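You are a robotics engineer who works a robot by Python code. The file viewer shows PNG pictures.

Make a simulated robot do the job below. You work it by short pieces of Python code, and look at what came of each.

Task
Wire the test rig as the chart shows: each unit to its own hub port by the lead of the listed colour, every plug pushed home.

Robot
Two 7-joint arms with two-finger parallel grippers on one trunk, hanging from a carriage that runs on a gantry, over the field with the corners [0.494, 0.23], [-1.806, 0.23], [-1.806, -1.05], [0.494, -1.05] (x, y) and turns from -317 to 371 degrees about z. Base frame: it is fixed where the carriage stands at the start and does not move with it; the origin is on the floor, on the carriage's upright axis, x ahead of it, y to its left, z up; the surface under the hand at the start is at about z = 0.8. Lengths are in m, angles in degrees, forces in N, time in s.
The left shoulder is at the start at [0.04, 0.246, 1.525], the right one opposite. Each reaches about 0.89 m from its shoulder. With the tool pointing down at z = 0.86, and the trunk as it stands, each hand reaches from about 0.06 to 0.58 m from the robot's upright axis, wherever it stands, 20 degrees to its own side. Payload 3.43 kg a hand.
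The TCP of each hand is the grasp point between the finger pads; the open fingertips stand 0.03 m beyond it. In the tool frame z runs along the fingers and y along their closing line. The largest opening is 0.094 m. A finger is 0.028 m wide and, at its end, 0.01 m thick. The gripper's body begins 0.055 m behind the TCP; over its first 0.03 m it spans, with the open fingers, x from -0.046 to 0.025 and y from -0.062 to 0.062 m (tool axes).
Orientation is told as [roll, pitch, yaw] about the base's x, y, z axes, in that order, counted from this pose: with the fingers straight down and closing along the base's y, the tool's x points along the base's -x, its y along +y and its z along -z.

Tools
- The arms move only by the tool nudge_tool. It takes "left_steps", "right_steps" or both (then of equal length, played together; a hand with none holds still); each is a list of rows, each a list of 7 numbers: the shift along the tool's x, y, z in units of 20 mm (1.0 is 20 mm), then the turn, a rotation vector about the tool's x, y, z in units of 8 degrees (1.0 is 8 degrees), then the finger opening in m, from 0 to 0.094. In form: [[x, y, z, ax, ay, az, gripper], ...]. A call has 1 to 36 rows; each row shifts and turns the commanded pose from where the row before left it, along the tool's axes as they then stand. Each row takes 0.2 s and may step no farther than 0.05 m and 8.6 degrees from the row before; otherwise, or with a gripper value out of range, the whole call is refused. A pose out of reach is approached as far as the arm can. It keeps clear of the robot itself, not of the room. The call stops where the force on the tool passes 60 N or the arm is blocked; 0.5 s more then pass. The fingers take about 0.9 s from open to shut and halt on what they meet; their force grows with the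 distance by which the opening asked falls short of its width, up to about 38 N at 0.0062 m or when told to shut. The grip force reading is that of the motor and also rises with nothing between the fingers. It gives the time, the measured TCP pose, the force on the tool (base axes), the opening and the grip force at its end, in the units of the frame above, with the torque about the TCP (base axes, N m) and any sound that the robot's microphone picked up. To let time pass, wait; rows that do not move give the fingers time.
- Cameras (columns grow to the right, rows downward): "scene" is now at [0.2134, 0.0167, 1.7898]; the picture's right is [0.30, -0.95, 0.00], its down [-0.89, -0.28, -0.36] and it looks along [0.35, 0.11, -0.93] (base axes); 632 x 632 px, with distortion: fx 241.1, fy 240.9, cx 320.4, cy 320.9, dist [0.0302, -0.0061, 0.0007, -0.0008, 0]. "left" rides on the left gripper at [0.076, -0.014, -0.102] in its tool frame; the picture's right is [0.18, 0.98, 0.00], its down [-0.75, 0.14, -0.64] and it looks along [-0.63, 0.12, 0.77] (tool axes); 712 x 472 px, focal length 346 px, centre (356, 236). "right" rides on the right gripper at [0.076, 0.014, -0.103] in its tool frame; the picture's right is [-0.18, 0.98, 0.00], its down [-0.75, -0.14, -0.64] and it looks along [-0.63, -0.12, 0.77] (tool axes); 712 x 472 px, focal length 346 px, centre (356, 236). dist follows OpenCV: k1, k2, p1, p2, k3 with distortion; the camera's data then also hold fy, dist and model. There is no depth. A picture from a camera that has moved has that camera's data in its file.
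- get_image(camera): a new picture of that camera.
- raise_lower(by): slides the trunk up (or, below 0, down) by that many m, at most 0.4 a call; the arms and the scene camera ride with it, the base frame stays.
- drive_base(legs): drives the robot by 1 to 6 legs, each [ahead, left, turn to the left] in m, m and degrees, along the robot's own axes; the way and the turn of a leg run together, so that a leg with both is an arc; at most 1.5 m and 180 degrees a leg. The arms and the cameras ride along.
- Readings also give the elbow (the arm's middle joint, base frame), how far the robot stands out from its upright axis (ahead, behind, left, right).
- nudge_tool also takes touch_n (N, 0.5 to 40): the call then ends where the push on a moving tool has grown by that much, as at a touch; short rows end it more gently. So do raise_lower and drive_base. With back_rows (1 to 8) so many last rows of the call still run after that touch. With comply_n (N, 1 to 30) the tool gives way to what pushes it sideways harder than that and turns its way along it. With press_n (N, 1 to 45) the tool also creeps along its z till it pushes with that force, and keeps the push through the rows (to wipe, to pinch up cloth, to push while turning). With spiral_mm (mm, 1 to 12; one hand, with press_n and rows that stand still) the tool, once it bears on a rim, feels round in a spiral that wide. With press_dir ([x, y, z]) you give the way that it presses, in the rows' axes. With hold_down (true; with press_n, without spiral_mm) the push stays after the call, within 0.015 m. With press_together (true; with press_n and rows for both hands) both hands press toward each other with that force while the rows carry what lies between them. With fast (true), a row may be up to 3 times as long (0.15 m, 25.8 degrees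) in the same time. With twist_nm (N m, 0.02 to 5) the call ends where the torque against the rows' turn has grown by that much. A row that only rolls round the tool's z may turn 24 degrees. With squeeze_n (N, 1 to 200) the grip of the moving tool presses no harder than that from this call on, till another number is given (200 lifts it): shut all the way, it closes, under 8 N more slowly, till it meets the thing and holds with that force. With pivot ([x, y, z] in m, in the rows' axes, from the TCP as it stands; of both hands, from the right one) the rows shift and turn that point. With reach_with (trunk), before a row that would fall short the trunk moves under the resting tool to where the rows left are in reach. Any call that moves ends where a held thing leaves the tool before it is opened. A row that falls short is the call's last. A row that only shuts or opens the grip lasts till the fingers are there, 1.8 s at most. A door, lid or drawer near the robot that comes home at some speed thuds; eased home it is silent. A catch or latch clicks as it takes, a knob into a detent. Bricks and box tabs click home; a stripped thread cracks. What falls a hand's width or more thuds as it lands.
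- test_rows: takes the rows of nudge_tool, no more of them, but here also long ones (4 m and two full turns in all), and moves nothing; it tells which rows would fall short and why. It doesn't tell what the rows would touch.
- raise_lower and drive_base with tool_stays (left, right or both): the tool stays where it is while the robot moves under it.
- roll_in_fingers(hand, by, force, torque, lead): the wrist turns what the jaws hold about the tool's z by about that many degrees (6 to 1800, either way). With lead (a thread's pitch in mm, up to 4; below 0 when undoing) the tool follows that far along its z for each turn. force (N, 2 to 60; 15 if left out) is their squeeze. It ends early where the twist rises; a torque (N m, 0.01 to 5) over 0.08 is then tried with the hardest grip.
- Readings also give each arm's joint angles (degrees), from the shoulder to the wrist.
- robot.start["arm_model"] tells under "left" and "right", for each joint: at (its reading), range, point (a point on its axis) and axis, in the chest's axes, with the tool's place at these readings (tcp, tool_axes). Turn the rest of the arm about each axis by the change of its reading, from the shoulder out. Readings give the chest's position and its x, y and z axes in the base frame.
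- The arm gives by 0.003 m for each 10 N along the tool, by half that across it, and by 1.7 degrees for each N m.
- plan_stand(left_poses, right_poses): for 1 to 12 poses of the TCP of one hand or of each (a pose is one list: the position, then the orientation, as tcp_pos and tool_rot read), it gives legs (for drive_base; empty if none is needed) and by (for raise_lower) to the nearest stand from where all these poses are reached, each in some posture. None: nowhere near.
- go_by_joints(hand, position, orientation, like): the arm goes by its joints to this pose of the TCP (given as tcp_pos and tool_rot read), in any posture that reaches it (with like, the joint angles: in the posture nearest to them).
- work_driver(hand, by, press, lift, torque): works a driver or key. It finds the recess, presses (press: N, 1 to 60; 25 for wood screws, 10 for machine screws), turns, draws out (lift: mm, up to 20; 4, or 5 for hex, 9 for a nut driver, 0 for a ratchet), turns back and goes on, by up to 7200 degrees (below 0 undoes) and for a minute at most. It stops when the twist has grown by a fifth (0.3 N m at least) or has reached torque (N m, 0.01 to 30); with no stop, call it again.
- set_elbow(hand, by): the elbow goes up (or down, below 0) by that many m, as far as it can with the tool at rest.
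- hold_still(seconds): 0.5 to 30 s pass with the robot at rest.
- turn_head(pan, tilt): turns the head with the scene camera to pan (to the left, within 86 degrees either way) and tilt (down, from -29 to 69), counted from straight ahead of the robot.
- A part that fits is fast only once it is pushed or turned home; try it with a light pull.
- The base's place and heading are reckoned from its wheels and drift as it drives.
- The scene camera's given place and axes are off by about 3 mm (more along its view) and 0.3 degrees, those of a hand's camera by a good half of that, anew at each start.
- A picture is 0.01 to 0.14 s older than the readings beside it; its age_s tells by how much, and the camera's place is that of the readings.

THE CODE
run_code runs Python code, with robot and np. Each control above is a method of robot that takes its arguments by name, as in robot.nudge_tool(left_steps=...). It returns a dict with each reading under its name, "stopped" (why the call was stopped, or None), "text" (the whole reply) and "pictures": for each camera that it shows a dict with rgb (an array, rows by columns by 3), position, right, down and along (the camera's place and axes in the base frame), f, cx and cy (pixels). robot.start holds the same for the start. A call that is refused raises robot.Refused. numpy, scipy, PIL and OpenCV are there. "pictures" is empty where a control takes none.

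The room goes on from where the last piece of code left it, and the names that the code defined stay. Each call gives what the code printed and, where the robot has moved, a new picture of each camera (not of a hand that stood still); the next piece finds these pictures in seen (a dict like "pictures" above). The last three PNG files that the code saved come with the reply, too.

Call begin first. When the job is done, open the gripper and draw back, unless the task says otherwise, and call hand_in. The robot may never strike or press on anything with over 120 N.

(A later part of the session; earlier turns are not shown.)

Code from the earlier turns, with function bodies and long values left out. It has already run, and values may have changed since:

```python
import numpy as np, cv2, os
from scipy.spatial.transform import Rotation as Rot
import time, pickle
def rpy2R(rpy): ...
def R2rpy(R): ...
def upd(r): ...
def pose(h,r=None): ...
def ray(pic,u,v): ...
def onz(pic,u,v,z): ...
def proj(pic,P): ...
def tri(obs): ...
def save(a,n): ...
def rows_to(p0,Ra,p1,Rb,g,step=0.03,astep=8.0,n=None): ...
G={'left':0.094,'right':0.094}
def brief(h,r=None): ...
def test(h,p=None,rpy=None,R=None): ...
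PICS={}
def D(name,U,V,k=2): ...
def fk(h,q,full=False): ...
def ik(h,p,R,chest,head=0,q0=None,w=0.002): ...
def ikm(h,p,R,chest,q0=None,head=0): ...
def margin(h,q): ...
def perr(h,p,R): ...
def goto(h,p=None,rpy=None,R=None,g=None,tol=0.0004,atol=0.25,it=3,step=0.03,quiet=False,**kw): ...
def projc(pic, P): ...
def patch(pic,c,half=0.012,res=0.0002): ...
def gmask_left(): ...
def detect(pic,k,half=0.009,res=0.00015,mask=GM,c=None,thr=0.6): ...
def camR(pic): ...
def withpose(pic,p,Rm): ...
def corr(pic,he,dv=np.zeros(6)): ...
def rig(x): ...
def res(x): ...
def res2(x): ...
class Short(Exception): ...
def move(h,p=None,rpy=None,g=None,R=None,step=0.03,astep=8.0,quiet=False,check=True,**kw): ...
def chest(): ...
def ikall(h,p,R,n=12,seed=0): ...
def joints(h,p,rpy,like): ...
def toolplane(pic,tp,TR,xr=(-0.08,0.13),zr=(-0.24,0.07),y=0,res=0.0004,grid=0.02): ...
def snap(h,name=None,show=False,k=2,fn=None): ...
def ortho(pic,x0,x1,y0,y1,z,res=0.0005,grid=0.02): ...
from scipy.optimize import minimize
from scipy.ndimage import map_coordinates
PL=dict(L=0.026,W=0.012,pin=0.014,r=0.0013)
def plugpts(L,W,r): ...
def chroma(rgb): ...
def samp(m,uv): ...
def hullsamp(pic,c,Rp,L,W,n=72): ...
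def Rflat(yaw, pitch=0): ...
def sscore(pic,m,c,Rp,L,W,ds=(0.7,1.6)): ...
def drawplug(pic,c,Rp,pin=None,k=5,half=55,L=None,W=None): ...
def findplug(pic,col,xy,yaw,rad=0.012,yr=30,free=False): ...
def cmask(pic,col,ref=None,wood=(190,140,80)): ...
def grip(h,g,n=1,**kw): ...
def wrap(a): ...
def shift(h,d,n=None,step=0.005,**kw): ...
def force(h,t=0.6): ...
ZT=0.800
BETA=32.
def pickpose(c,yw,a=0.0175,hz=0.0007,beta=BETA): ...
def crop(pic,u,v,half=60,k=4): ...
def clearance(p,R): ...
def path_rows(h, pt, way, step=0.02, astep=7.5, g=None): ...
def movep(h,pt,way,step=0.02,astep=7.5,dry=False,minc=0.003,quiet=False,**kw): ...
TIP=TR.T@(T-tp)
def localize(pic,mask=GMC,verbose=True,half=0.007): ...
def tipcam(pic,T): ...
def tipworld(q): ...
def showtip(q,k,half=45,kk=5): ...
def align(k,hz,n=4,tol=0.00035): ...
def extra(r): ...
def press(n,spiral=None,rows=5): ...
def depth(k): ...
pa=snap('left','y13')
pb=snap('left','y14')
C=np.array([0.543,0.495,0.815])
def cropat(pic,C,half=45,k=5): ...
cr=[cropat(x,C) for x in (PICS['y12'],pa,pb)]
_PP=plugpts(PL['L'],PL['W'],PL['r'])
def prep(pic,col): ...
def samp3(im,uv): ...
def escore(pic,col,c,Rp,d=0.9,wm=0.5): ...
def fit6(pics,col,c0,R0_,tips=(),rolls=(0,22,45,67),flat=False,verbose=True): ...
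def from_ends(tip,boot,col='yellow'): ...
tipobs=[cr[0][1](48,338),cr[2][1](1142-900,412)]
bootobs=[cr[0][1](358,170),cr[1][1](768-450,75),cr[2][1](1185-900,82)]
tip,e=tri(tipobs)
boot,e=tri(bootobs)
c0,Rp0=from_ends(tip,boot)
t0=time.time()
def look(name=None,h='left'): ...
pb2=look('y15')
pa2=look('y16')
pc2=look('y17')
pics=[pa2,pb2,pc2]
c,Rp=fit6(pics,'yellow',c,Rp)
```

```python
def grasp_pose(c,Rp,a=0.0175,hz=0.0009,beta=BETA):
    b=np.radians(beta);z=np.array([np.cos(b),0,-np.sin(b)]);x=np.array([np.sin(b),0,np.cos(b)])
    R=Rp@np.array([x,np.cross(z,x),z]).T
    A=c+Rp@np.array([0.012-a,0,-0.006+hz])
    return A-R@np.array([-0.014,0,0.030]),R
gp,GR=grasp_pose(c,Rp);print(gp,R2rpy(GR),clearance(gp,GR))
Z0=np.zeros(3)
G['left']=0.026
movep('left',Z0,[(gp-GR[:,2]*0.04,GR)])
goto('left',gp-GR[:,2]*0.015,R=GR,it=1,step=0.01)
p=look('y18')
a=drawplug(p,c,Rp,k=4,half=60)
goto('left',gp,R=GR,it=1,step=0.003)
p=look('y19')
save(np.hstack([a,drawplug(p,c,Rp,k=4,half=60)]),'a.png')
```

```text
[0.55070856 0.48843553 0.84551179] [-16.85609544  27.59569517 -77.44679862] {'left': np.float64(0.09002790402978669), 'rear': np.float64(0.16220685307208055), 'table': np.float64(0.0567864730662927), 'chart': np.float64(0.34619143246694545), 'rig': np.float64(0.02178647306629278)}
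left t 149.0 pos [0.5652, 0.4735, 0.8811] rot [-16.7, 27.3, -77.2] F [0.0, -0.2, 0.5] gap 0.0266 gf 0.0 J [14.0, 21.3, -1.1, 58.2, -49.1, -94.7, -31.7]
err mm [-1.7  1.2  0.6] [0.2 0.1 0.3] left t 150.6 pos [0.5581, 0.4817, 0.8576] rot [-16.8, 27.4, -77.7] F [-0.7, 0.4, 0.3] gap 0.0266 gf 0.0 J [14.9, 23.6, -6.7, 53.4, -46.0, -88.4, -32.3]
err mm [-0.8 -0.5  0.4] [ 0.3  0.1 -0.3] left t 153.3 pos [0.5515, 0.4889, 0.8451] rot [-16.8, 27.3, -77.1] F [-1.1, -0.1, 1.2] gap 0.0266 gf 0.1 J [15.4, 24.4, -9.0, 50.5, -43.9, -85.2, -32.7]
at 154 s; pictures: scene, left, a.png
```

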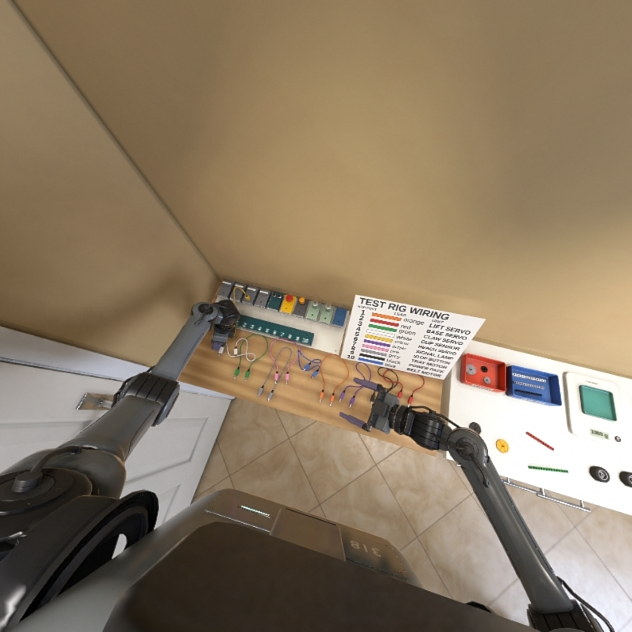

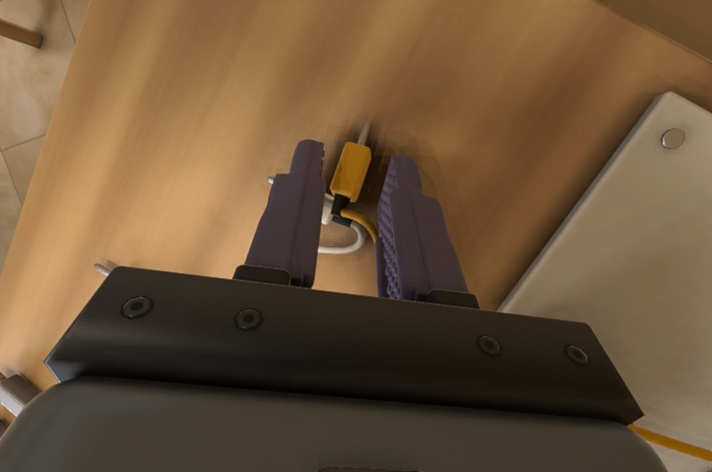

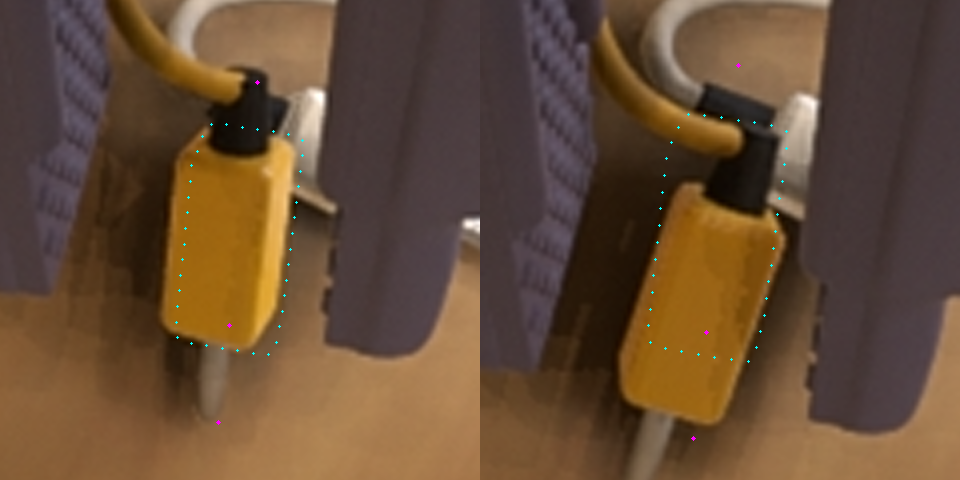

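```python
def fit_tip_on_table(pic,col,c0,Rp0,verbose=True):
    prep(pic,col);pin=0.0095 if col in('grey','black','blue') else 0.014
    e0=Rot.from_matrix(Rp0).as_euler('ZYX',degrees=True);rp=0.00275 if pin<0.01 else 0.0017
    def un(x):
        e=e0+x[2:]*[4,4,8];Rp=Rot.from_euler('ZYX',e,degrees=True).as_matrix()
        low=min((_PP@Rp.T)[:,2].min(),(0.012+pin)*Rp[2,0]-rp*0.7)
        return np.array([c0[0]+x[0]/1000,c0[1]+x[1]/1000,ZT-low]),Rp
    out=[]
    for dx in (-6,-3,0,3,6):
      for dy in (-6,-3,0,3,6):
        x=np.array([dx,dy,0,0,0.]);out.append((-escore(pic,col,*un(x),2.0,1.5),x))
    out.sort(key=lambda o:o[0]);sol=[]
    for _,x in out[:3]:
        for wm,d,sz in((1.0,1.6,1.0),(0.3,0.9,0.5)):
            s=minimize(lambda x:-escore(pic,col,*un(x),d,wm),x,method='Nelder-Mead',options=dict(initial_simplex=np.vstack([x,x+np.eye(5)*sz]),xatol=0.03,fatol=3e-4,maxfev=300));x=s.x
        sol.append((s.fun,x))
    sol.sort(key=lambda o:o[0]);c,Rp=un(sol[0][1])
    if verbose: print(col,'c',np.round(c,4),'ypr',np.round(Rot.from_matrix(Rp).as_euler('ZYX',degrees=True),1),[round(-o[0],2) for o in sol])
    return c,Rp
def intool(pic,c,Rp):
    tp,TR=pic['tcp'];ct=TR.T@(c-tp);at=TR.T@Rp[:,0];A=Rp.T@(tp+TR@[-0.014,0,0.03]-c)
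    print('  in tool: centre',np.round(ct*1000,1),'gamma %.1f side %.1f'%(np.degrees(np.arctan2(at[0],at[2])),np.degrees(np.arcsin(at[1]))),'corner A: a=%.1f hz=%.1f'%(12-A[0]*1000,A[2]*1000+6))
c1,Rp1=fit_tip_on_table(p,'yellow',c+Rp[:,0]*0.005,Rp);intool(p,c1,Rp1)
a=drawplug(p,c1,Rp1,k=4,half=60)
shift('left',Rp1[:,0]*0.005,step=0.002)
p=look('y20');c2,Rp2=fit_tip_on_table(p,'yellow',c1,Rp1);intool(p,c2,Rp2)
save(np.hstack([a,drawplug(p,c2,Rp2,k=4,half=60)]),'a.png')
```

```text
yellow c [0.5364 0.5015 0.8072] ypr [100.3   0.2  18.4] [np.float64(0.62), np.float64(0.62), np.float64(0.56)]
  in tool: centre [-3.1  0.6 42.3] gamma 64.2 side 10.1 corner A: a=27.1 hz=12.5
yellow c [0.5378 0.501  0.8077] ypr [108.1   2.6  17.9] [np.float64(0.65), np.float64(0.65), np.float64(0.64)]
  in tool: centre [-7.1  1.1 39. ] gamma 59.9 side 3.2 corner A: a=22.6 hz=10.3
at 155 s; pictures: scene, left, a.png
```

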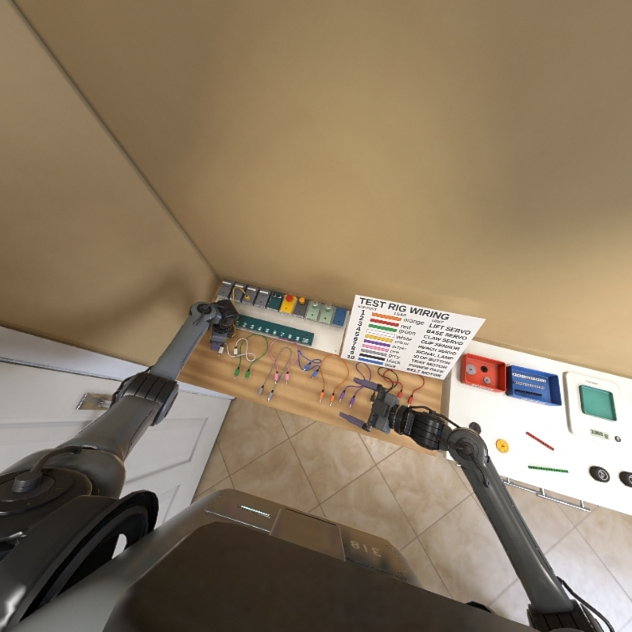

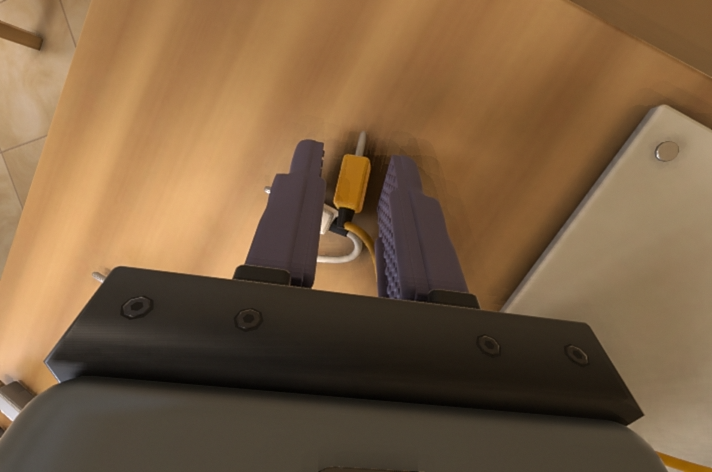

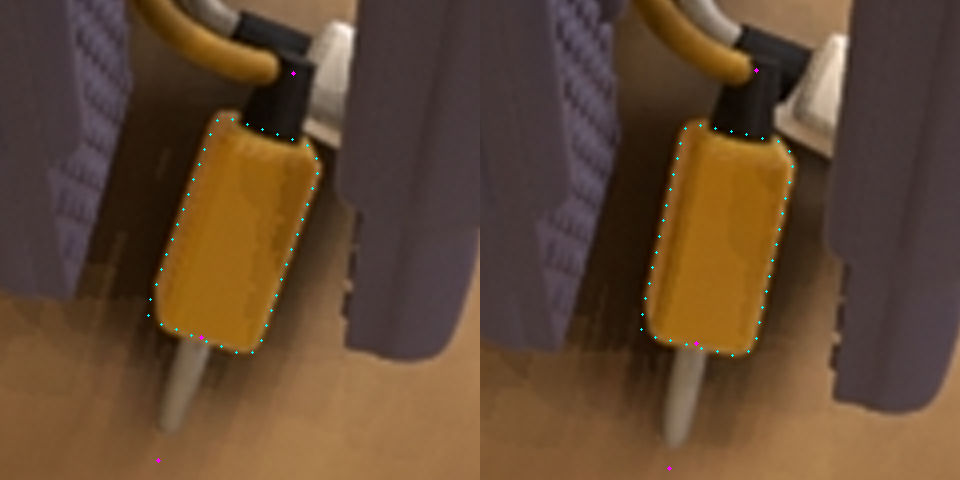

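```python
BARREL=('grey','black','blue')
def pinlen(col): return 0.0095 if col in BARREL else 0.014
def ringpts(x,r,n=10): a=np.arange(n)*2*np.pi/n;return np.stack([np.full(n,x),r*np.cos(a),r*np.sin(a)],1)
PINP={0:np.vstack([ringpts(0.012,0.00175),ringpts(0.0245,0.0017),ringpts(0.026,0.0008)]),1:np.vstack([ringpts(0.012,0.00275),ringpts(0.0208,0.00275),ringpts(0.0215,0.002)])}
BOOTP=np.vstack([ringpts(-0.012,0.0039),ringpts(-0.020,0.0026)])
def hs(pic,P3,n):
    H=cv2.convexHull(proj(pic,P3).astype(np.float32))[:,0].astype(float);H2=np.vstack([H,H[:1]]);seg=np.diff(H2,axis=0);ln=np.linalg.norm(seg,axis=1)+1e-9;cs=np.r_[0,np.cumsum(ln)]
    t=(np.arange(n)+.5)/n*cs[-1];i=np.searchsorted(cs,t)-1
    P=H2[i]+seg[i]*((t-cs[i])/ln[i])[:,None];N=np.stack([seg[i,1],-seg[i,0]],1)/ln[i,None]
    N*=np.sign(((P-H.mean(0))*N).sum(1))[:,None];return P,N,H
def inhull(P,H,mg=0.0):
    seg=np.roll(H,-1,0)-H;n=np.stack([seg[:,1],-seg[:,0]],1);n/=np.linalg.norm(n,axis=1,keepdims=True)+1e-9
    n*=np.sign(((H-H.mean(0))*n).sum(1))[:,None]
    return (np.einsum('pij,ij->pi',P[:,None]-H[None],n)).max(1)<mg
def prep(pic,col):
    if 'met' not in pic:
        pic['lab']=cv2.GaussianBlur(cv2.cvtColor(pic['rgb'].astype(np.float32)/255,cv2.COLOR_RGB2Lab),(0,0),0.5)
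        pic['dark']=np.clip((70-pic['rgb'].max(-1).astype(np.float32))/35,0,1)
        ch=chroma(pic['rgb']);pic['met']=np.clip((0.27-(ch[...,0]-ch[...,2]))/0.13,0,1)
    if pic.get('mcol')!=col: pic['m']=cmask(pic,col);pic['mcol']=col
def escore(pic,col,c,Rp,d=0.9,wm=0.5):
    P,N,H=hs(pic,c+_PP@Rp.T,56)
    Pp,Np,Hp=hs(pic,c+PINP[int(col in BARREL)]@Rp.T,24);Pb,Nb,Hb=hs(pic,c+BOOTP@Rp.T,16)
    k=~(inhull(P,Hb,1.0)|inhull(P,Hp,1.0));P,N=P[k],N[k]
    gd=lambda P,N:np.linalg.norm((samp3(pic['lab'],P-d*N)-samp3(pic['lab'],P+d*N))*[0.7,1,1],axis=1)
    mi=samp(pic['m'],P-1.8*N);mo=samp(pic['m'],P+1.8*N)
    s=np.mean(np.tanh(gd(P,N)/22)*(0.3+0.7*mi))+wm*np.mean(mi-mo)
    k=~inhull(Pp,H,1.5)
    if k.sum()>3:
        Pp,Np=Pp[k],Np[k];ax=proj(pic,c+Rp[:,0]*0.02)[0]-proj(pic,c)[0];ax/=np.linalg.norm(ax);w=1+4*np.clip(Np@ax,0,1)**2
        s+=0.5*np.average(samp(pic['met'],Pp-1.3*Np)-samp(pic['met'],Pp+1.3*Np),weights=w)
    k=~inhull(Pb,H,1.0)
    if k.sum()>3: s+=0.3*np.mean(samp(pic['dark'],Pb[k]-1.3*Nb[k])-samp(pic['dark'],Pb[k]+1.3*Nb[k]))
    return s
def drawplug(pic,c,Rp,col='yellow',k=4,half=55):
    u,v=proj(pic,c)[0];u0,v0=int(u-half),int(v-half)
    im=cv2.warpAffine(pic['rgb'],np.array([[k,0,-k*u0+(k-1)/2],[0,k,-k*v0+(k-1)/2]],float),(2*half*k,2*half*k),flags=cv2.INTER_CUBIC)
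    for pts,n,cl in((_PP,36,(0,255,255)),(PINP[int(col in BARREL)],16,(255,0,255)),(BOOTP,12,(255,0,0))):
        for q in (hs(pic,c+pts@Rp.T,n)[0]-[u0,v0])*k-.5: cv2.circle(im,(int(round(q[0])),int(round(q[1]))),1,cl,-1)
    return np.ascontiguousarray(im[::-1,::-1])
ims=[]
for pit in (3,15,28):
    c2,Rp2=fit_tip_on_table(p,'yellow',c1,Rflat(110,pit)@Rot.from_euler('x',10,degrees=True).as_matrix());intool(p,c2,Rp2);ims.append(drawplug(p,c2,Rp2))
save(np.hstack(ims),'a.png')
```

```text
yellow c [0.5385 0.5005 0.8105] ypr [111.5  20.4  17.3] [np.float64(1.11), np.float64(1.0), np.float64(0.95)]
  in tool: centre [-6.3  0.9 36.2] gamma 41.7 side 4.4 corner A: a=21.8 hz=4.4
yellow c [0.5384 0.5004 0.81  ] ypr [110.7  17.5  16.9] [np.float64(1.1), np.float64(1.03), np.float64(1.0)]
  in tool: centre [-6.5  0.9 36.6] gamma 44.8 side 4.4 corner A: a=22.0 hz=5.3
yellow c [0.5385 0.5007 0.8096] ypr [111.5  18.9   3.2] [np.float64(1.17), np.float64(1.11), np.float64(1.1)]
  in tool: centre [-6.5  1.2 37. ] gamma 43.2 side 4.0 corner A: a=22.3 hz=5.5
at 155 s; pictures: a.png
```

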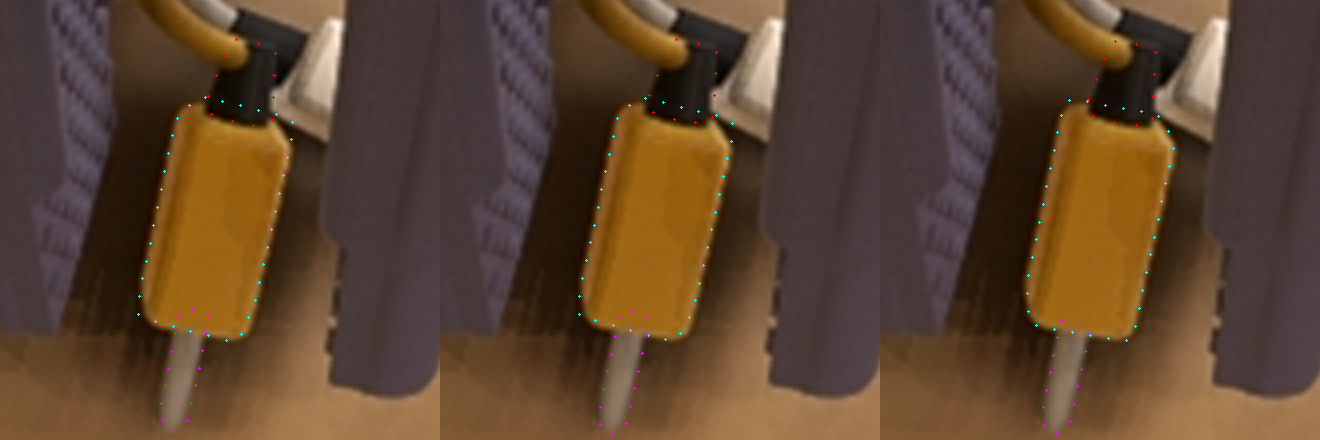

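```python
shift('left',[0,0.0005,-0.003],step=0.001)
grip('left',0.0,squeeze_n=15);brief('left')
p=look('y21');a=crop(p,352,180)
shift('left',[0,0,0.012],step=0.004)
CT=np.array([-0.0065,0,0.036])
movep('left',CT,[([0.515,0.535,0.818],rpy2R([0,47,-75]))],step=0.008,astep=4)
p=look('y22');save(np.hstack([a,crop(p,352,180)]),'a.png')
```

```text
left t 157.8 pos [0.5507, 0.495, 0.8421] rot [-16.8, 27.3, -77.2] F [0.5, 0.0, -0.5] gap 0.0112 gf 15.1 J [15.7, 25.0, -9.6, 49.5, -43.5, -84.1, -33.3]
left t 161.2 pos [0.5217, 0.5135, 0.8461] rot [0.2, 47.2, -74.7] F [0.1, 0.2, -0.1] gap 0.0112 gf 14.5 J [10.9, 36.1, -39.5, 64.0, -28.8, -85.0, -18.3]
at 162 s; pictures: scene, left, a.png
```

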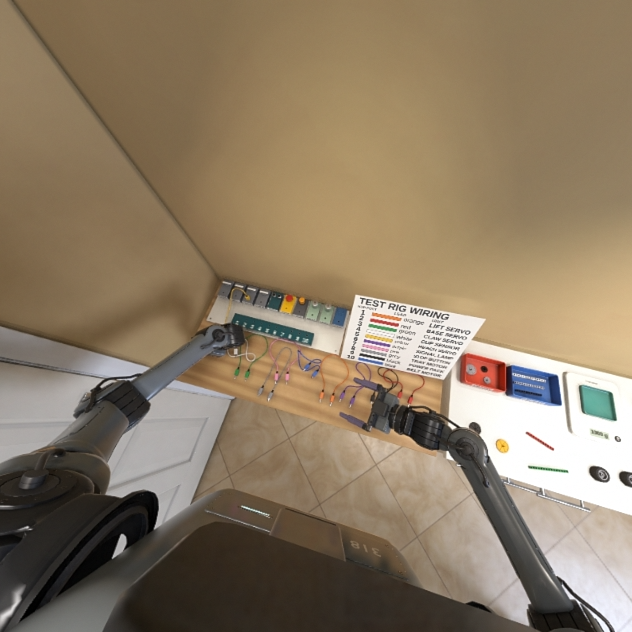

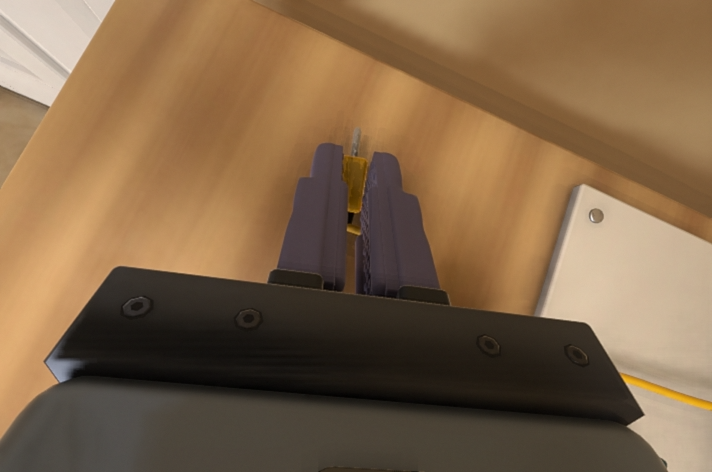

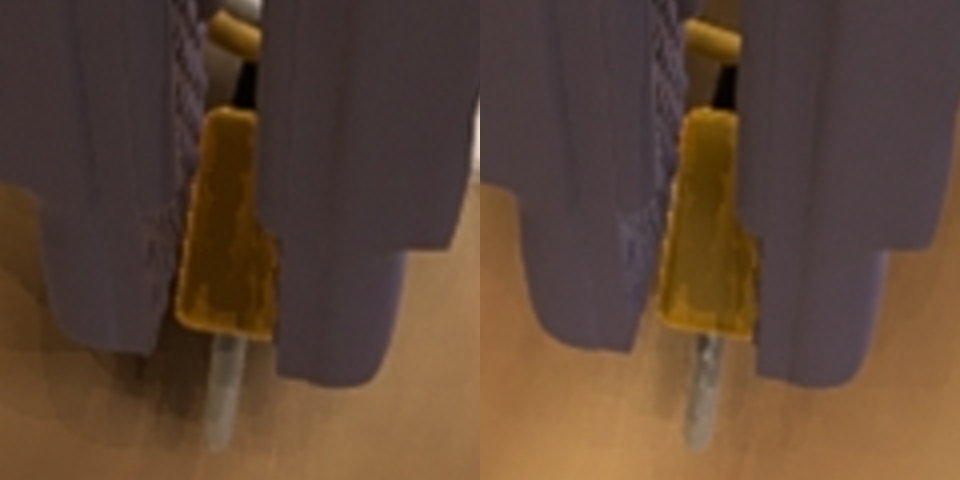

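```python
FM=np.zeros((472,712),np.uint8)
def _pp(pts): return np.array([(412-U/4,240-V/4) for U,V in pts])*8
cv2.fillPoly(FM,[np.round(_pp([(258,-40),(252,100),(254,215),(272,240),(272,380),(400,395),(480,250),(480,-40)])).astype(np.int32)],1,shift=3)
cv2.fillPoly(FM,[np.round(_pp([(215,-40),(208,90),(190,140),(183,250),(158,356),(40,356),(0,180),(0,-40)])).astype(np.int32)],1,shift=3)
FMf=cv2.dilate(FM,np.ones((3,3),np.uint8)).astype(np.float32)
def handplug(x):
    # x: centre x,y,z (mm), gamma, side, roll (deg) in the tool frame
    b=np.radians(x[3]);Rr=np.array([[np.sin(b),0,np.cos(b)],[0,-1,0],[np.cos(b),0,-np.sin(b)]]).T
    return np.array(x[:3])/1000,Rr@Rot.from_euler('ZX',[x[4],x[5]],degrees=True).as_matrix()
def hscore(pic,col,c,Rp,d=0.9):
    P,N,H=hs(pic,c+_PP@Rp.T,140)
    Pp,Np,Hp=hs(pic,c+PINP[int(col in BARREL)]@Rp.T,40);Pb,Nb,Hb=hs(pic,c+BOOTP@Rp.T,30)
    gd=lambda P,N:np.linalg.norm((samp3(pic['lab'],P-d*N)-samp3(pic['lab'],P+d*N))*[0.7,1,1],axis=1)
    ax=proj(pic,c+Rp[:,0]*0.02)[0]-proj(pic,c)[0];ax/=np.linalg.norm(ax)
    s=0;vis=samp(FMf,P)<0.5;e=np.tanh(gd(P,N)/25)*0.5+0.5*(samp(pic['m'],P-1.2*N)-samp(pic['m'],P+1.2*N))
    for k,w in((vis&(N@ax>0.8),1),(vis&(N@ax<-0.8),0.7)):
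        if k.any(): s+=w*e[k].mean()
    k=~inhull(Pp,H,1.5);e=np.tanh(gd(Pp,Np)/20)*0.5+0.5*(samp(pic['met'],Pp-1.2*Np)-samp(pic['met'],Pp+1.2*Np))
    for kk,w in((k&(Np@ax>0.6),1),(k&(np.abs(Np@ax)<0.4),1)):
        if kk.any(): s+=w*e[kk].mean()
    return s
def inhand(pic,col,x0=(-7.5,-1.4,31.2,32,0,0),gs=None,verbose=True):
    prep(pic,col);tp,TR=pic['tcp'];x0=np.array(x0,float)
    def un(x): c,Rr=handplug(np.r_[x[:3],x[3]*3,x[4]*3,0]);return tp+TR@c,TR@Rr
    def f(x,d): return -hscore(pic,col,*un(x),d)+0.02*(x[1]+1.4)**2+0.03*x[4]**2
    cand=[]
    for g in (gs if gs is not None else [x0[3]]):
        for da in np.arange(-6,6.1,1):
            x=np.array([x0[0]+da*0.86,x0[1],x0[2]+da*0.51,g/3,0]);cand.append((f(x,1.5),x))
    cand.sort(key=lambda o:o[0]);sol=[]
    for _,x in cand[:4]:
        for d,sz in((1.5,1.0),(0.9,0.5)):
            s=minimize(f,x,args=(d,),method='Nelder-Mead',options=dict(initial_simplex=np.vstack([x,x+np.eye(5)*sz]),xatol=0.03,fatol=3e-4,maxfev=300));x=s.x
        sol.append((s.fun,x))
    sol.sort(key=lambda o:o[0]);c,Rp=un(sol[0][1])
    if verbose:
        for s_,x in sol: print('   ',round(-s_,2),np.round(x*[1,1,1,3,3],1))
        intool(pic,c,Rp)
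    return c,Rp
c_,R_=inhand(PICS['y8'],'yellow',gs=[25,35,45,55]);a=drawplug(PICS['y8'],c_,R_,k=5,half=50)
tp,TR=PICS['y8']['tcp'];print('tip',TR.T@(c_+R_[:,0]*0.026-tp),'was',TIP)
c_,R_=inhand(p,'yellow',gs=[25,35,45,55]);b=drawplug(p,c_,R_,k=5,half=50)
save(np.hstack([a,b]),'a.png')
```

```text
1.91 [-5.7 -1.1 29.5 31.3 -1. ]
    1.9 [-7.1 -0.9 31.9 32.4 -0.9]
    1.88 [-7.3 -0.6 32.4 32.4 -0.3]
    1.22 [-6.8 -1.4 32.2 55.1 -0.4]
  in tool: centre [-5.7 -1.1 29.5] gamma 31.3 side 1.0 corner A: a=15.9 hz=-1.3
tip [ 0.00777116 -0.00066944  0.05175979] was [ 0.00611147 -0.00138583  0.05311764]
    2.1 [-6.9 -1.  34.8 52.3 -0.2]
    2.09 [-6.9 -1.  34.7 52.3 -0.2]
    2.05 [-6.9 -1.3 35.  49.7 -1.1]
    2.01 [-6.6 -0.4 33.9 53.7  1.5]
  in tool: centre [-6.9 -1.  34.8] gamma 52.3 side 0.2 corner A: a=20.5 hz=5.5
at 162 s; pictures: a.png
```

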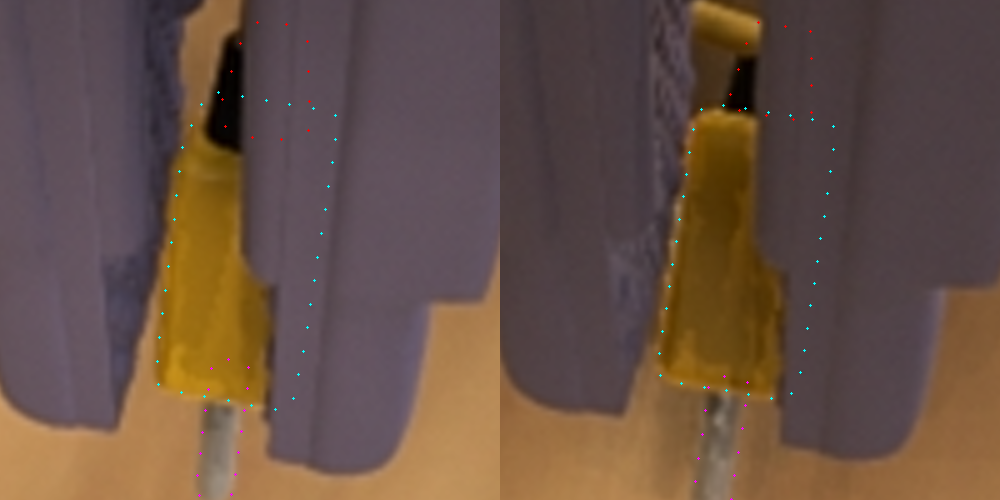

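```python
tp,TR=p['tcp'];CT=TR.T@(c_-tp)
movep('left',CT,[([0.512,0.535,0.812],rpy2R([0,38,-78]))],step=0.004,astep=4)
r=shift('left',[0,0,-0.010],step=0.0007,touch_n=2.5);brief('left')
grip('left',0.026)
p=look('y23');tp,TR=p['tcp']
c,Rp=fit_tip_on_table(p,'yellow',tp+TR@CT,Rflat(102,3));intool(p,c,Rp)
save(drawplug(p,c,Rp,k=4,half=60),'a.png')
```

```text
left t 162.7 pos [0.5169, 0.5202, 0.8434] rot [0.1, 37.9, -78.0] F [0.3, 0.4, 0.3] gap 0.0112 gf 14.9 J [5.6, 39.3, -32.1, 69.7, -33.4, -76.6, -20.0]
STOPPED: stopped in row 15 (left hand): the force on the tool changed by as much as was asked; the commanded pose now lies on the row's line, as far along as the tool got
left t 166.4 pos [0.5154, 0.5189, 0.8353] rot [0.1, 38.0, -77.9] F [0.2, -0.5, 0.0] gap 0.0112 gf 15.0 J [6.4, 38.9, -34.0, 68.0, -32.0, -75.7, -20.1]
yellow c [0.5175 0.5331 0.8071] ypr [121.2   5.5  -1.5] [np.float64(1.32), np.float64(1.28), np.float64(0.23)]
  in tool: centre [-6.7  4.9 30.5] gamma 46.2 side -19.0 corner A: a=15.7 hz=1.7
at 168 s; pictures: scene, left, a.png
```

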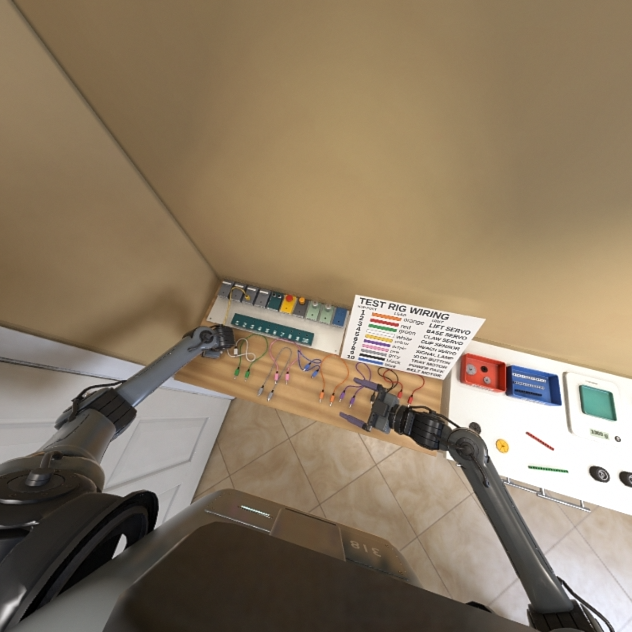

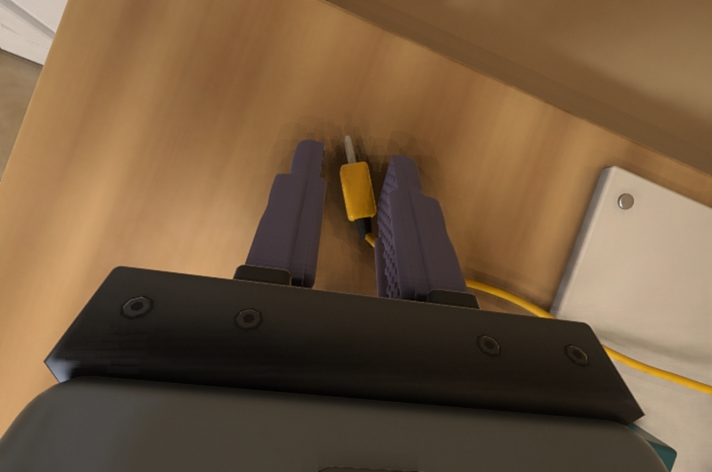

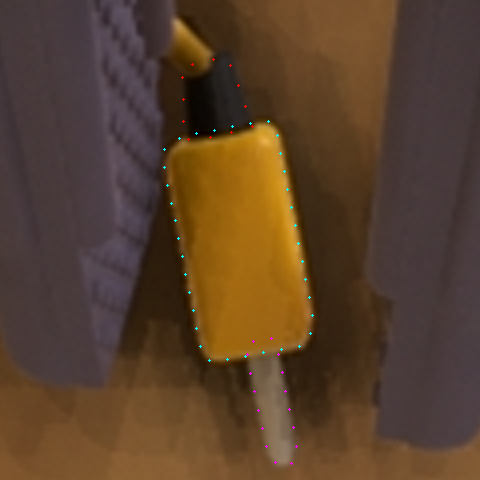

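```python
def ypr(Rp): return Rot.from_matrix(Rp).as_euler('ZYX',degrees=True)
def aopt(beta): return 0.028*np.sin(np.radians(beta))+0.003
def table_grasp(c,Rp,beta,lift=0.0008):
    y,pt,ro=ypr(Rp);Rq=Rflat(y,pt)
    gp,GR=grasp_pose(c,Rq,aopt(beta),0.0,beta)
    A=gp+GR@[-0.014,0,0.03]
    if A[2]<ZT+lift: gp=gp+[0,0,ZT+lift-A[2]]
    return gp,GR
for i in range(2):
    gp,GR=table_grasp(c,Rp,40)
    goto('left',gp,R=GR,it=1,step=0.003,g=0.028)
    p=look('y24');c,Rp=fit_tip_on_table(p,'yellow',c,Rp);intool(p,c,Rp)
save(drawplug(p,c,Rp,k=4,half=60),'a.png')
```

```text
err mm [ 1.1 -0.9  0.2] [ 0.1 -0.  -0.3] left t 169.8 pos [0.527, 0.5164, 0.833] rot [-0.1, 44.4, -58.6] F [0.2, 0.4, 0.1] gap 0.0283 gf 0.0 J [14.7, 28.5, -27.9, 50.6, -28.2, -85.7, -17.7]
yellow c [0.5255 0.5261 0.8065] ypr [123.7   1.   -4.4] [np.float64(0.17), np.float64(0.13), np.float64(0.12)]
  in tool: centre [-11.9   4.1  25.1] gamma 44.6 side -2.3 corner A: a=9.8 hz=1.4
err mm [-0.8  0.9  1. ] [ 0.3  0.4 -0.3] left t 172.6 pos [0.5388, 0.5064, 0.83] rot [0.3, 48.6, -55.8] F [-0.2, 0.0, 0.9] gap 0.0283 gf 0.0 J [20.6, 24.7, -32.3, 41.3, -24.4, -87.3, -17.9]
yellow c [0.5383 0.5154 0.8086] ypr [151.2 -12.9  -4.5] [np.float64(0.45), np.float64(0.16), np.float64(0.1)]
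  in tool: centre [-11.2   4.7  19.7] gamma 55.9 side -26.4 corner A: a=6.9 hz=-4.2
at 173 s; pictures: scene, left, a.png
```

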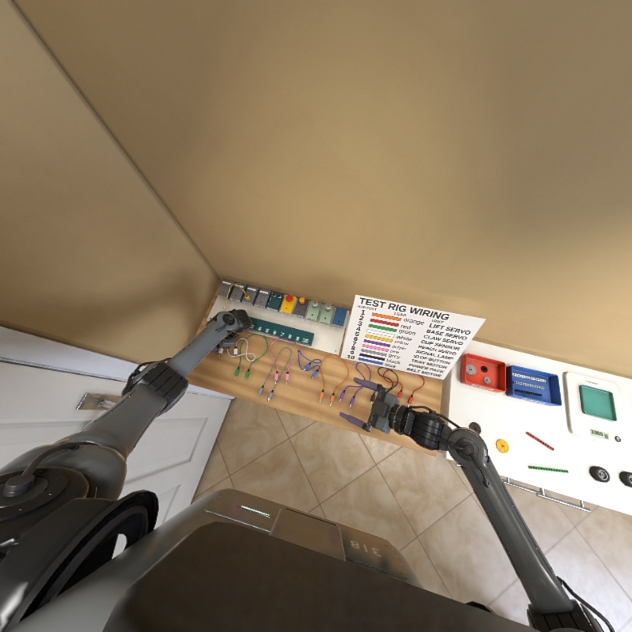

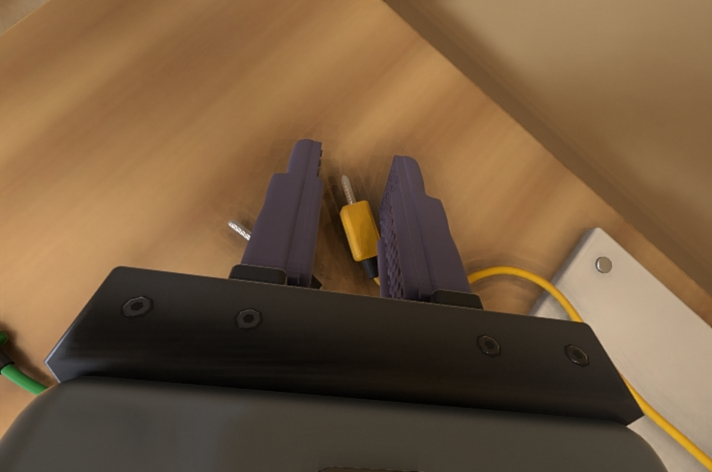

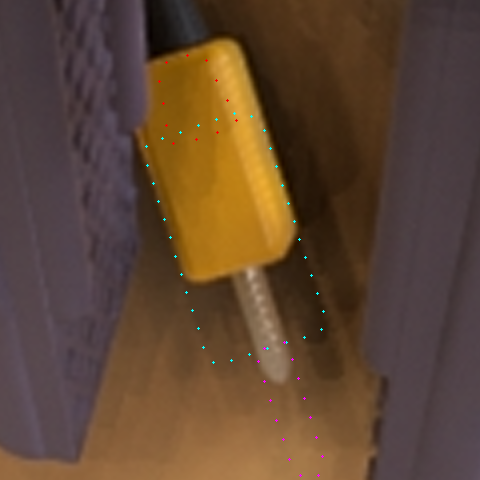

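```python
shift('left',[0,0,0.03],step=0.005)
move('left',[0.545,0.495,0.885],[0,25,-55],g=0.06,step=0.01)
upd(robot.hold_still(seconds=1.5))
pa=look('y25')
save(ortho(pa,0.46,0.68,0.40,0.62,0.806,0.0003),'a.png')
```

```text
left t 175.9 pos [0.5453, 0.4951, 0.8856] rot [-0.3, 24.8, -55.5] F [-0.1, -0.4, -0.2] gap 0.0601 gf 0.0 J [2.3, 23.0, 4.6, 73.0, -40.1, -88.9, -24.0]
at 178 s; pictures: scene, left, a.png
```

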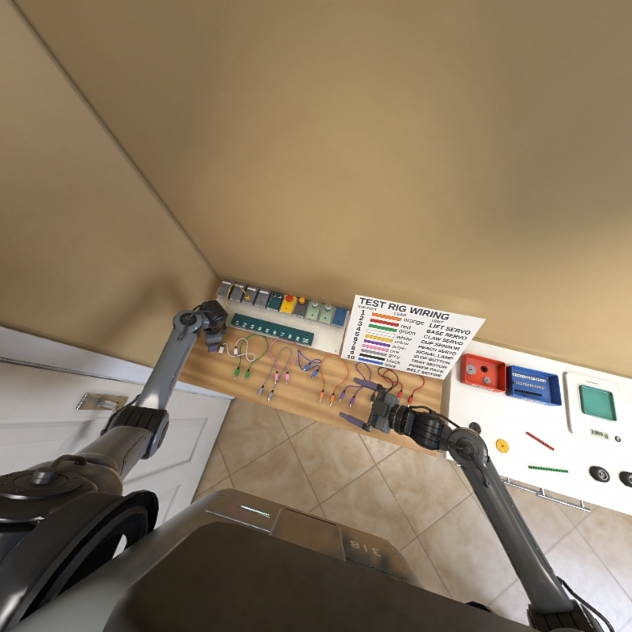

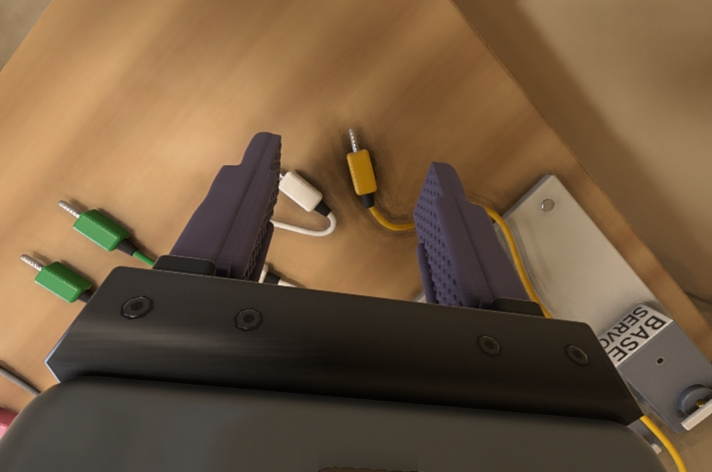

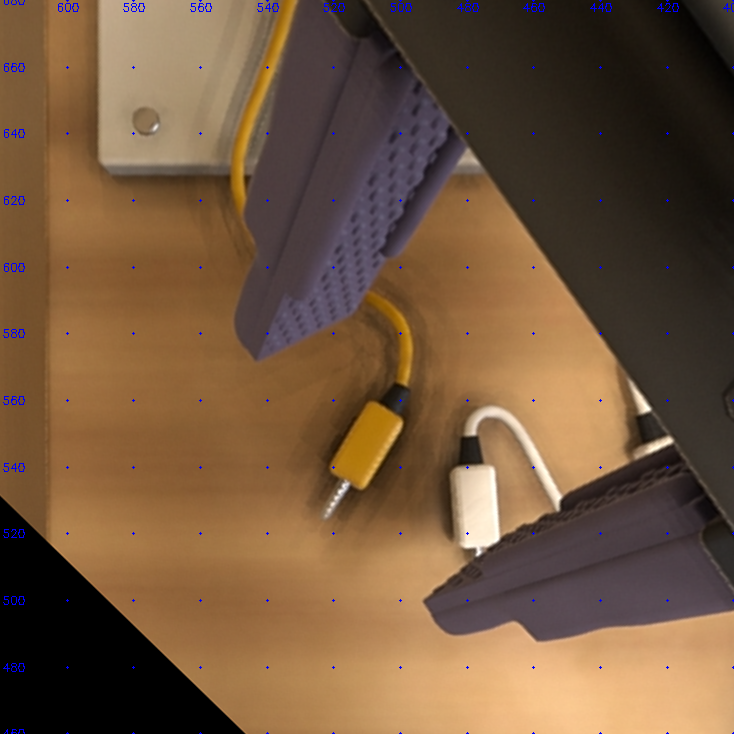

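```python
c,Rp=fit_tip_on_table(pa,'yellow',np.array([0.547,0.510,0.806]),Rflat(150))
gp,GR=table_grasp(c,Rflat(ypr(Rp)[0]),46);print(gp,R2rpy(GR),clearance(gp,GR))
G['left']=0.024
movep('left',Z0,[(gp+[0,0,0.025],GR),(gp,GR)],dry=True)
movep('left',Z0,[(gp+[0,0,0.02],GR)],minc=-0.01)
goto('left',gp+[0,0,0.016],R=GR,it=1)
p=look('y26');c,Rp=fit_tip_on_table(p,'yellow',c,Rp);intool(p,c,Rp)
save(drawplug(p,c,Rp,k=4,half=60),'a.png')
```

```text
yellow c [0.5465 0.5101 0.8062] ypr [149.9   0.3  -2. ] [np.float64(1.26), np.float64(1.25), np.float64(1.25)]
[0.56547457 0.49908003 0.83210541] [ 6.36110936e-15  4.40000000e+01 -3.01445553e+01] {'left': np.float64(0.08805250983088064), 'rear': np.float64(0.10538985319350185), 'table': np.float64(0.0381534947747747), 'chart': np.float64(0.36079931491598854), 'rig': np.float64(0.010671329700425506)}
clear {'left': np.float64(0.088), 'rear': np.float64(0.105), 'table': np.float64(0.038), 'chart': np.float64(0.354), 'rig': np.float64(0.011)}
7 left hand would fall short: row 7 (row 7: the arm is stretched; short by 0.011 m and 0.0 degrees; the last pose is in reach with the trunk moved by -0.1 m; with reach_with the robot looks for a place from which the rows are in reach)
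left t 179.3 pos [0.5644, 0.5004, 0.8533] rot [0.4, 43.9, -29.7] F [-0.4, 0.3, 0.6] gap 0.0361 gf 0.1 J [31.1, 19.1, -14.7, 23.9, -17.0, -90.0, -18.1]
err mm [ 0.7 -0.4 -0.9] [ 0.2 -0.1  0.1] left t 180.7 pos [0.5648, 0.4995, 0.849] rot [-0.3, 44.0, -30.5] F [-0.5, 0.6, 1.0] gap 0.024 gf 0.1 J [32.7, 18.5, -15.7, 20.4, -16.4, -88.1, -18.9]
yellow c [0.5469 0.5113 0.8062] ypr [149.3   0.   -2.2] [np.float64(1.16), np.float64(1.16), np.float64(1.14)]
  in tool: centre [-14.2   1.4  45.6] gamma 46.0 side 0.4 corner A: a=22.7 hz=17.4
at 181 s; pictures: scene, left, a.png
```

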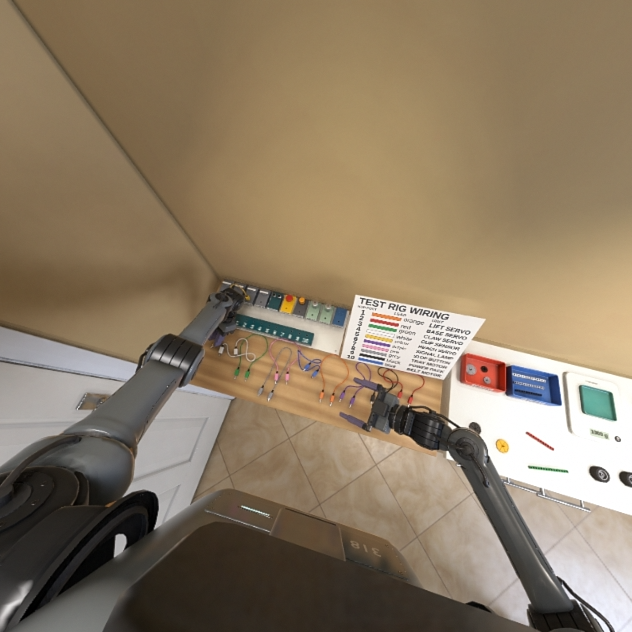

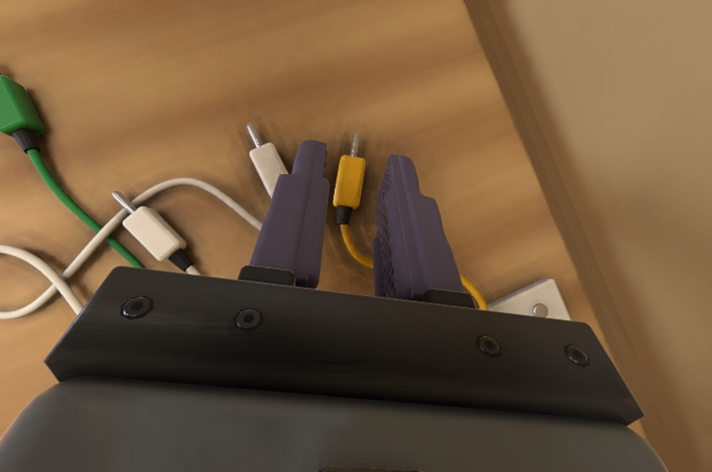

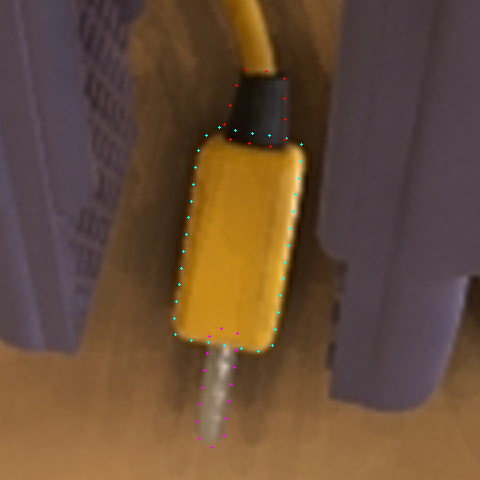

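```python
r=upd(robot.raise_lower(by=-0.035,tool_stays='both'));brief('left');brief('right')
def aopt(beta): return 0.028*np.sin(np.radians(beta))+0.0022
def lateral_fix(p,c):
    # the pads' mid-plane appears at y = -1.1 mm in the camera-based tool frame
    return p['tcp'][1][:,1]*0.0011
gp,GR=table_grasp(c,Rflat(ypr(Rp)[0]),46);gp=gp+GR[:,1]*0.0011
goto('left',gp+[0,0,0.006],R=GR,it=1,step=0.005)
r=shift('left',[0,0,-0.009],step=0.0007,touch_n=2.5);brief('left');print(gp)
shift('left',[0,0,0.0008])
p=look('y27');c,Rp=fit_tip_on_table(p,'yellow',c,Rp);intool(p,c,Rp)
save(drawplug(p,c,Rp,k=4,half=60),'a.png')
```

```text
left t 182.4 pos [0.5644, 0.4992, 0.849] rot [-0.4, 44.0, -30.5] F [0.8, -0.7, -0.1] gap 0.024 gf 0.1 J [24.4, 20.6, -8.4, 38.8, -22.0, -99.1, -15.9]
right t 182.4 pos [0.4598, -0.0592, 1.0291] rot [-0.2, -61.7, 80.2] F [-0.1, 0.2, -0.8] gap 0.094 gf 0.0 J [-16.2, 40.7, -20.6, 120.0, -50.3, -4.3, 17.9]
err mm [ 1.6  0.6 -0.6] [-0.2 -0.3 -0.1] left t 184.1 pos [0.564, 0.5008, 0.8387] rot [0.0, 44.3, -30.6] F [0.5, 0.3, -0.4] gap 0.024 gf 0.2 J [26.6, 20.4, -11.4, 33.7, -20.4, -95.8, -16.5]
STOPPED: stopped in row 12 (left hand): the force on the tool changed by as much as was asked; the commanded pose now lies on the row's line, as far along as the tool got
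left t 187.0 pos [0.5646, 0.5014, 0.8319] rot [0.0, 44.3, -30.6] F [0.0, 0.0, 0.5] gap 0.024 gf 0.3 J [28.2, 20.0, -12.9, 30.1, -19.2, -93.6, -17.2]
[0.56558146 0.50142363 0.83210541]
yellow c [0.5453 0.5095 0.8061] ypr [148.9   0.3  -0.7] [np.float64(1.19), np.float64(1.19), np.float64(1.19)]
  in tool: centre [-2.8 -3.5 32.3] gamma 45.4 side 0.5 corner A: a=21.5 hz=-0.3
at 188 s; pictures: scene, left, a.png
```

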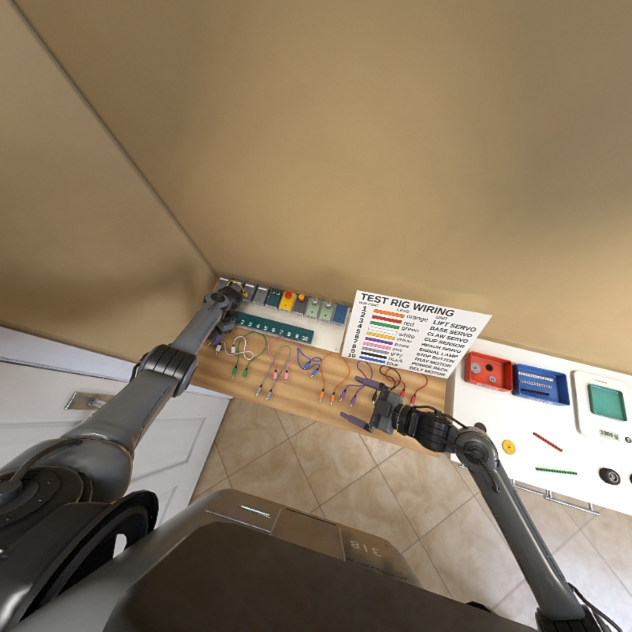

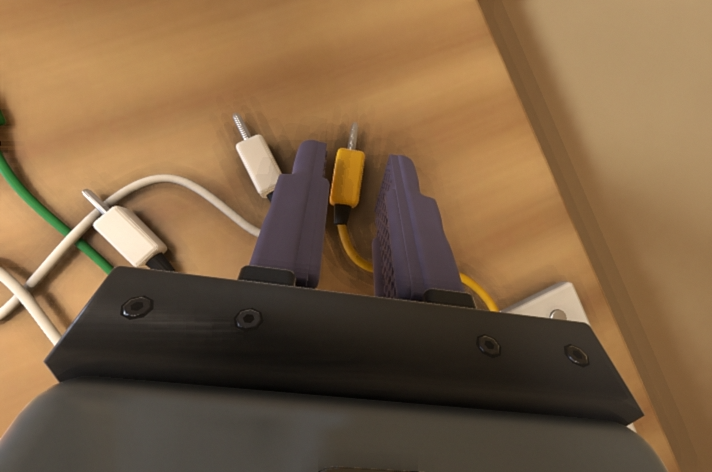

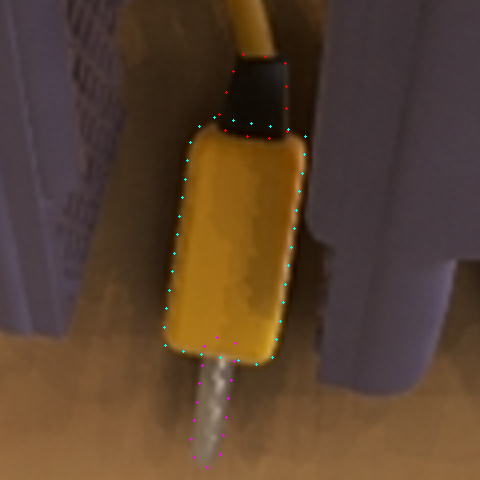

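```python
tp,TR=pose('left')
shift('left',-TR[:,1]*0.0015-Rp[:,0]*0.0007+[0,0,0.0005])
grip('left',0.0,squeeze_n=200);brief('left')
p0=look('y28')
shift('left',[0,0,0.03],step=0.006)
p=look('y29')
c_,R_=inhand(p,'yellow',x0=(-2.8,-1.2,32.5,45,0,0),gs=[40,45,50]);save(np.hstack([crop(p0,352,170,50,5),drawplug(p,c_,R_,k=5,half=50)]),'a.png')
```

```text
left t 189.3 pos [0.5646, 0.4992, 0.8326] rot [0.0, 44.3, -30.8] F [0.5, 0.2, 0.1] gap 0.0109 gf 38.4 J [27.6, 20.1, -12.4, 31.4, -19.7, -94.3, -16.8]
    2.06 [-6.9 -1.1 42.  50.7 -2.2]
    2.01 [-6.5 -0.4 41.2 50.5 -0.1]
    1.98 [-6.1 -0.6 40.5 50.5 -0.1]
    1.71 [-2.8 -1.  33.1 47.1 -0.3]
  in tool: centre [-6.9 -1.1 42. ] gamma 50.7 side 2.2 corner A: a=25.0 hz=10.9
at 192 s; pictures: scene, left, a.png
```

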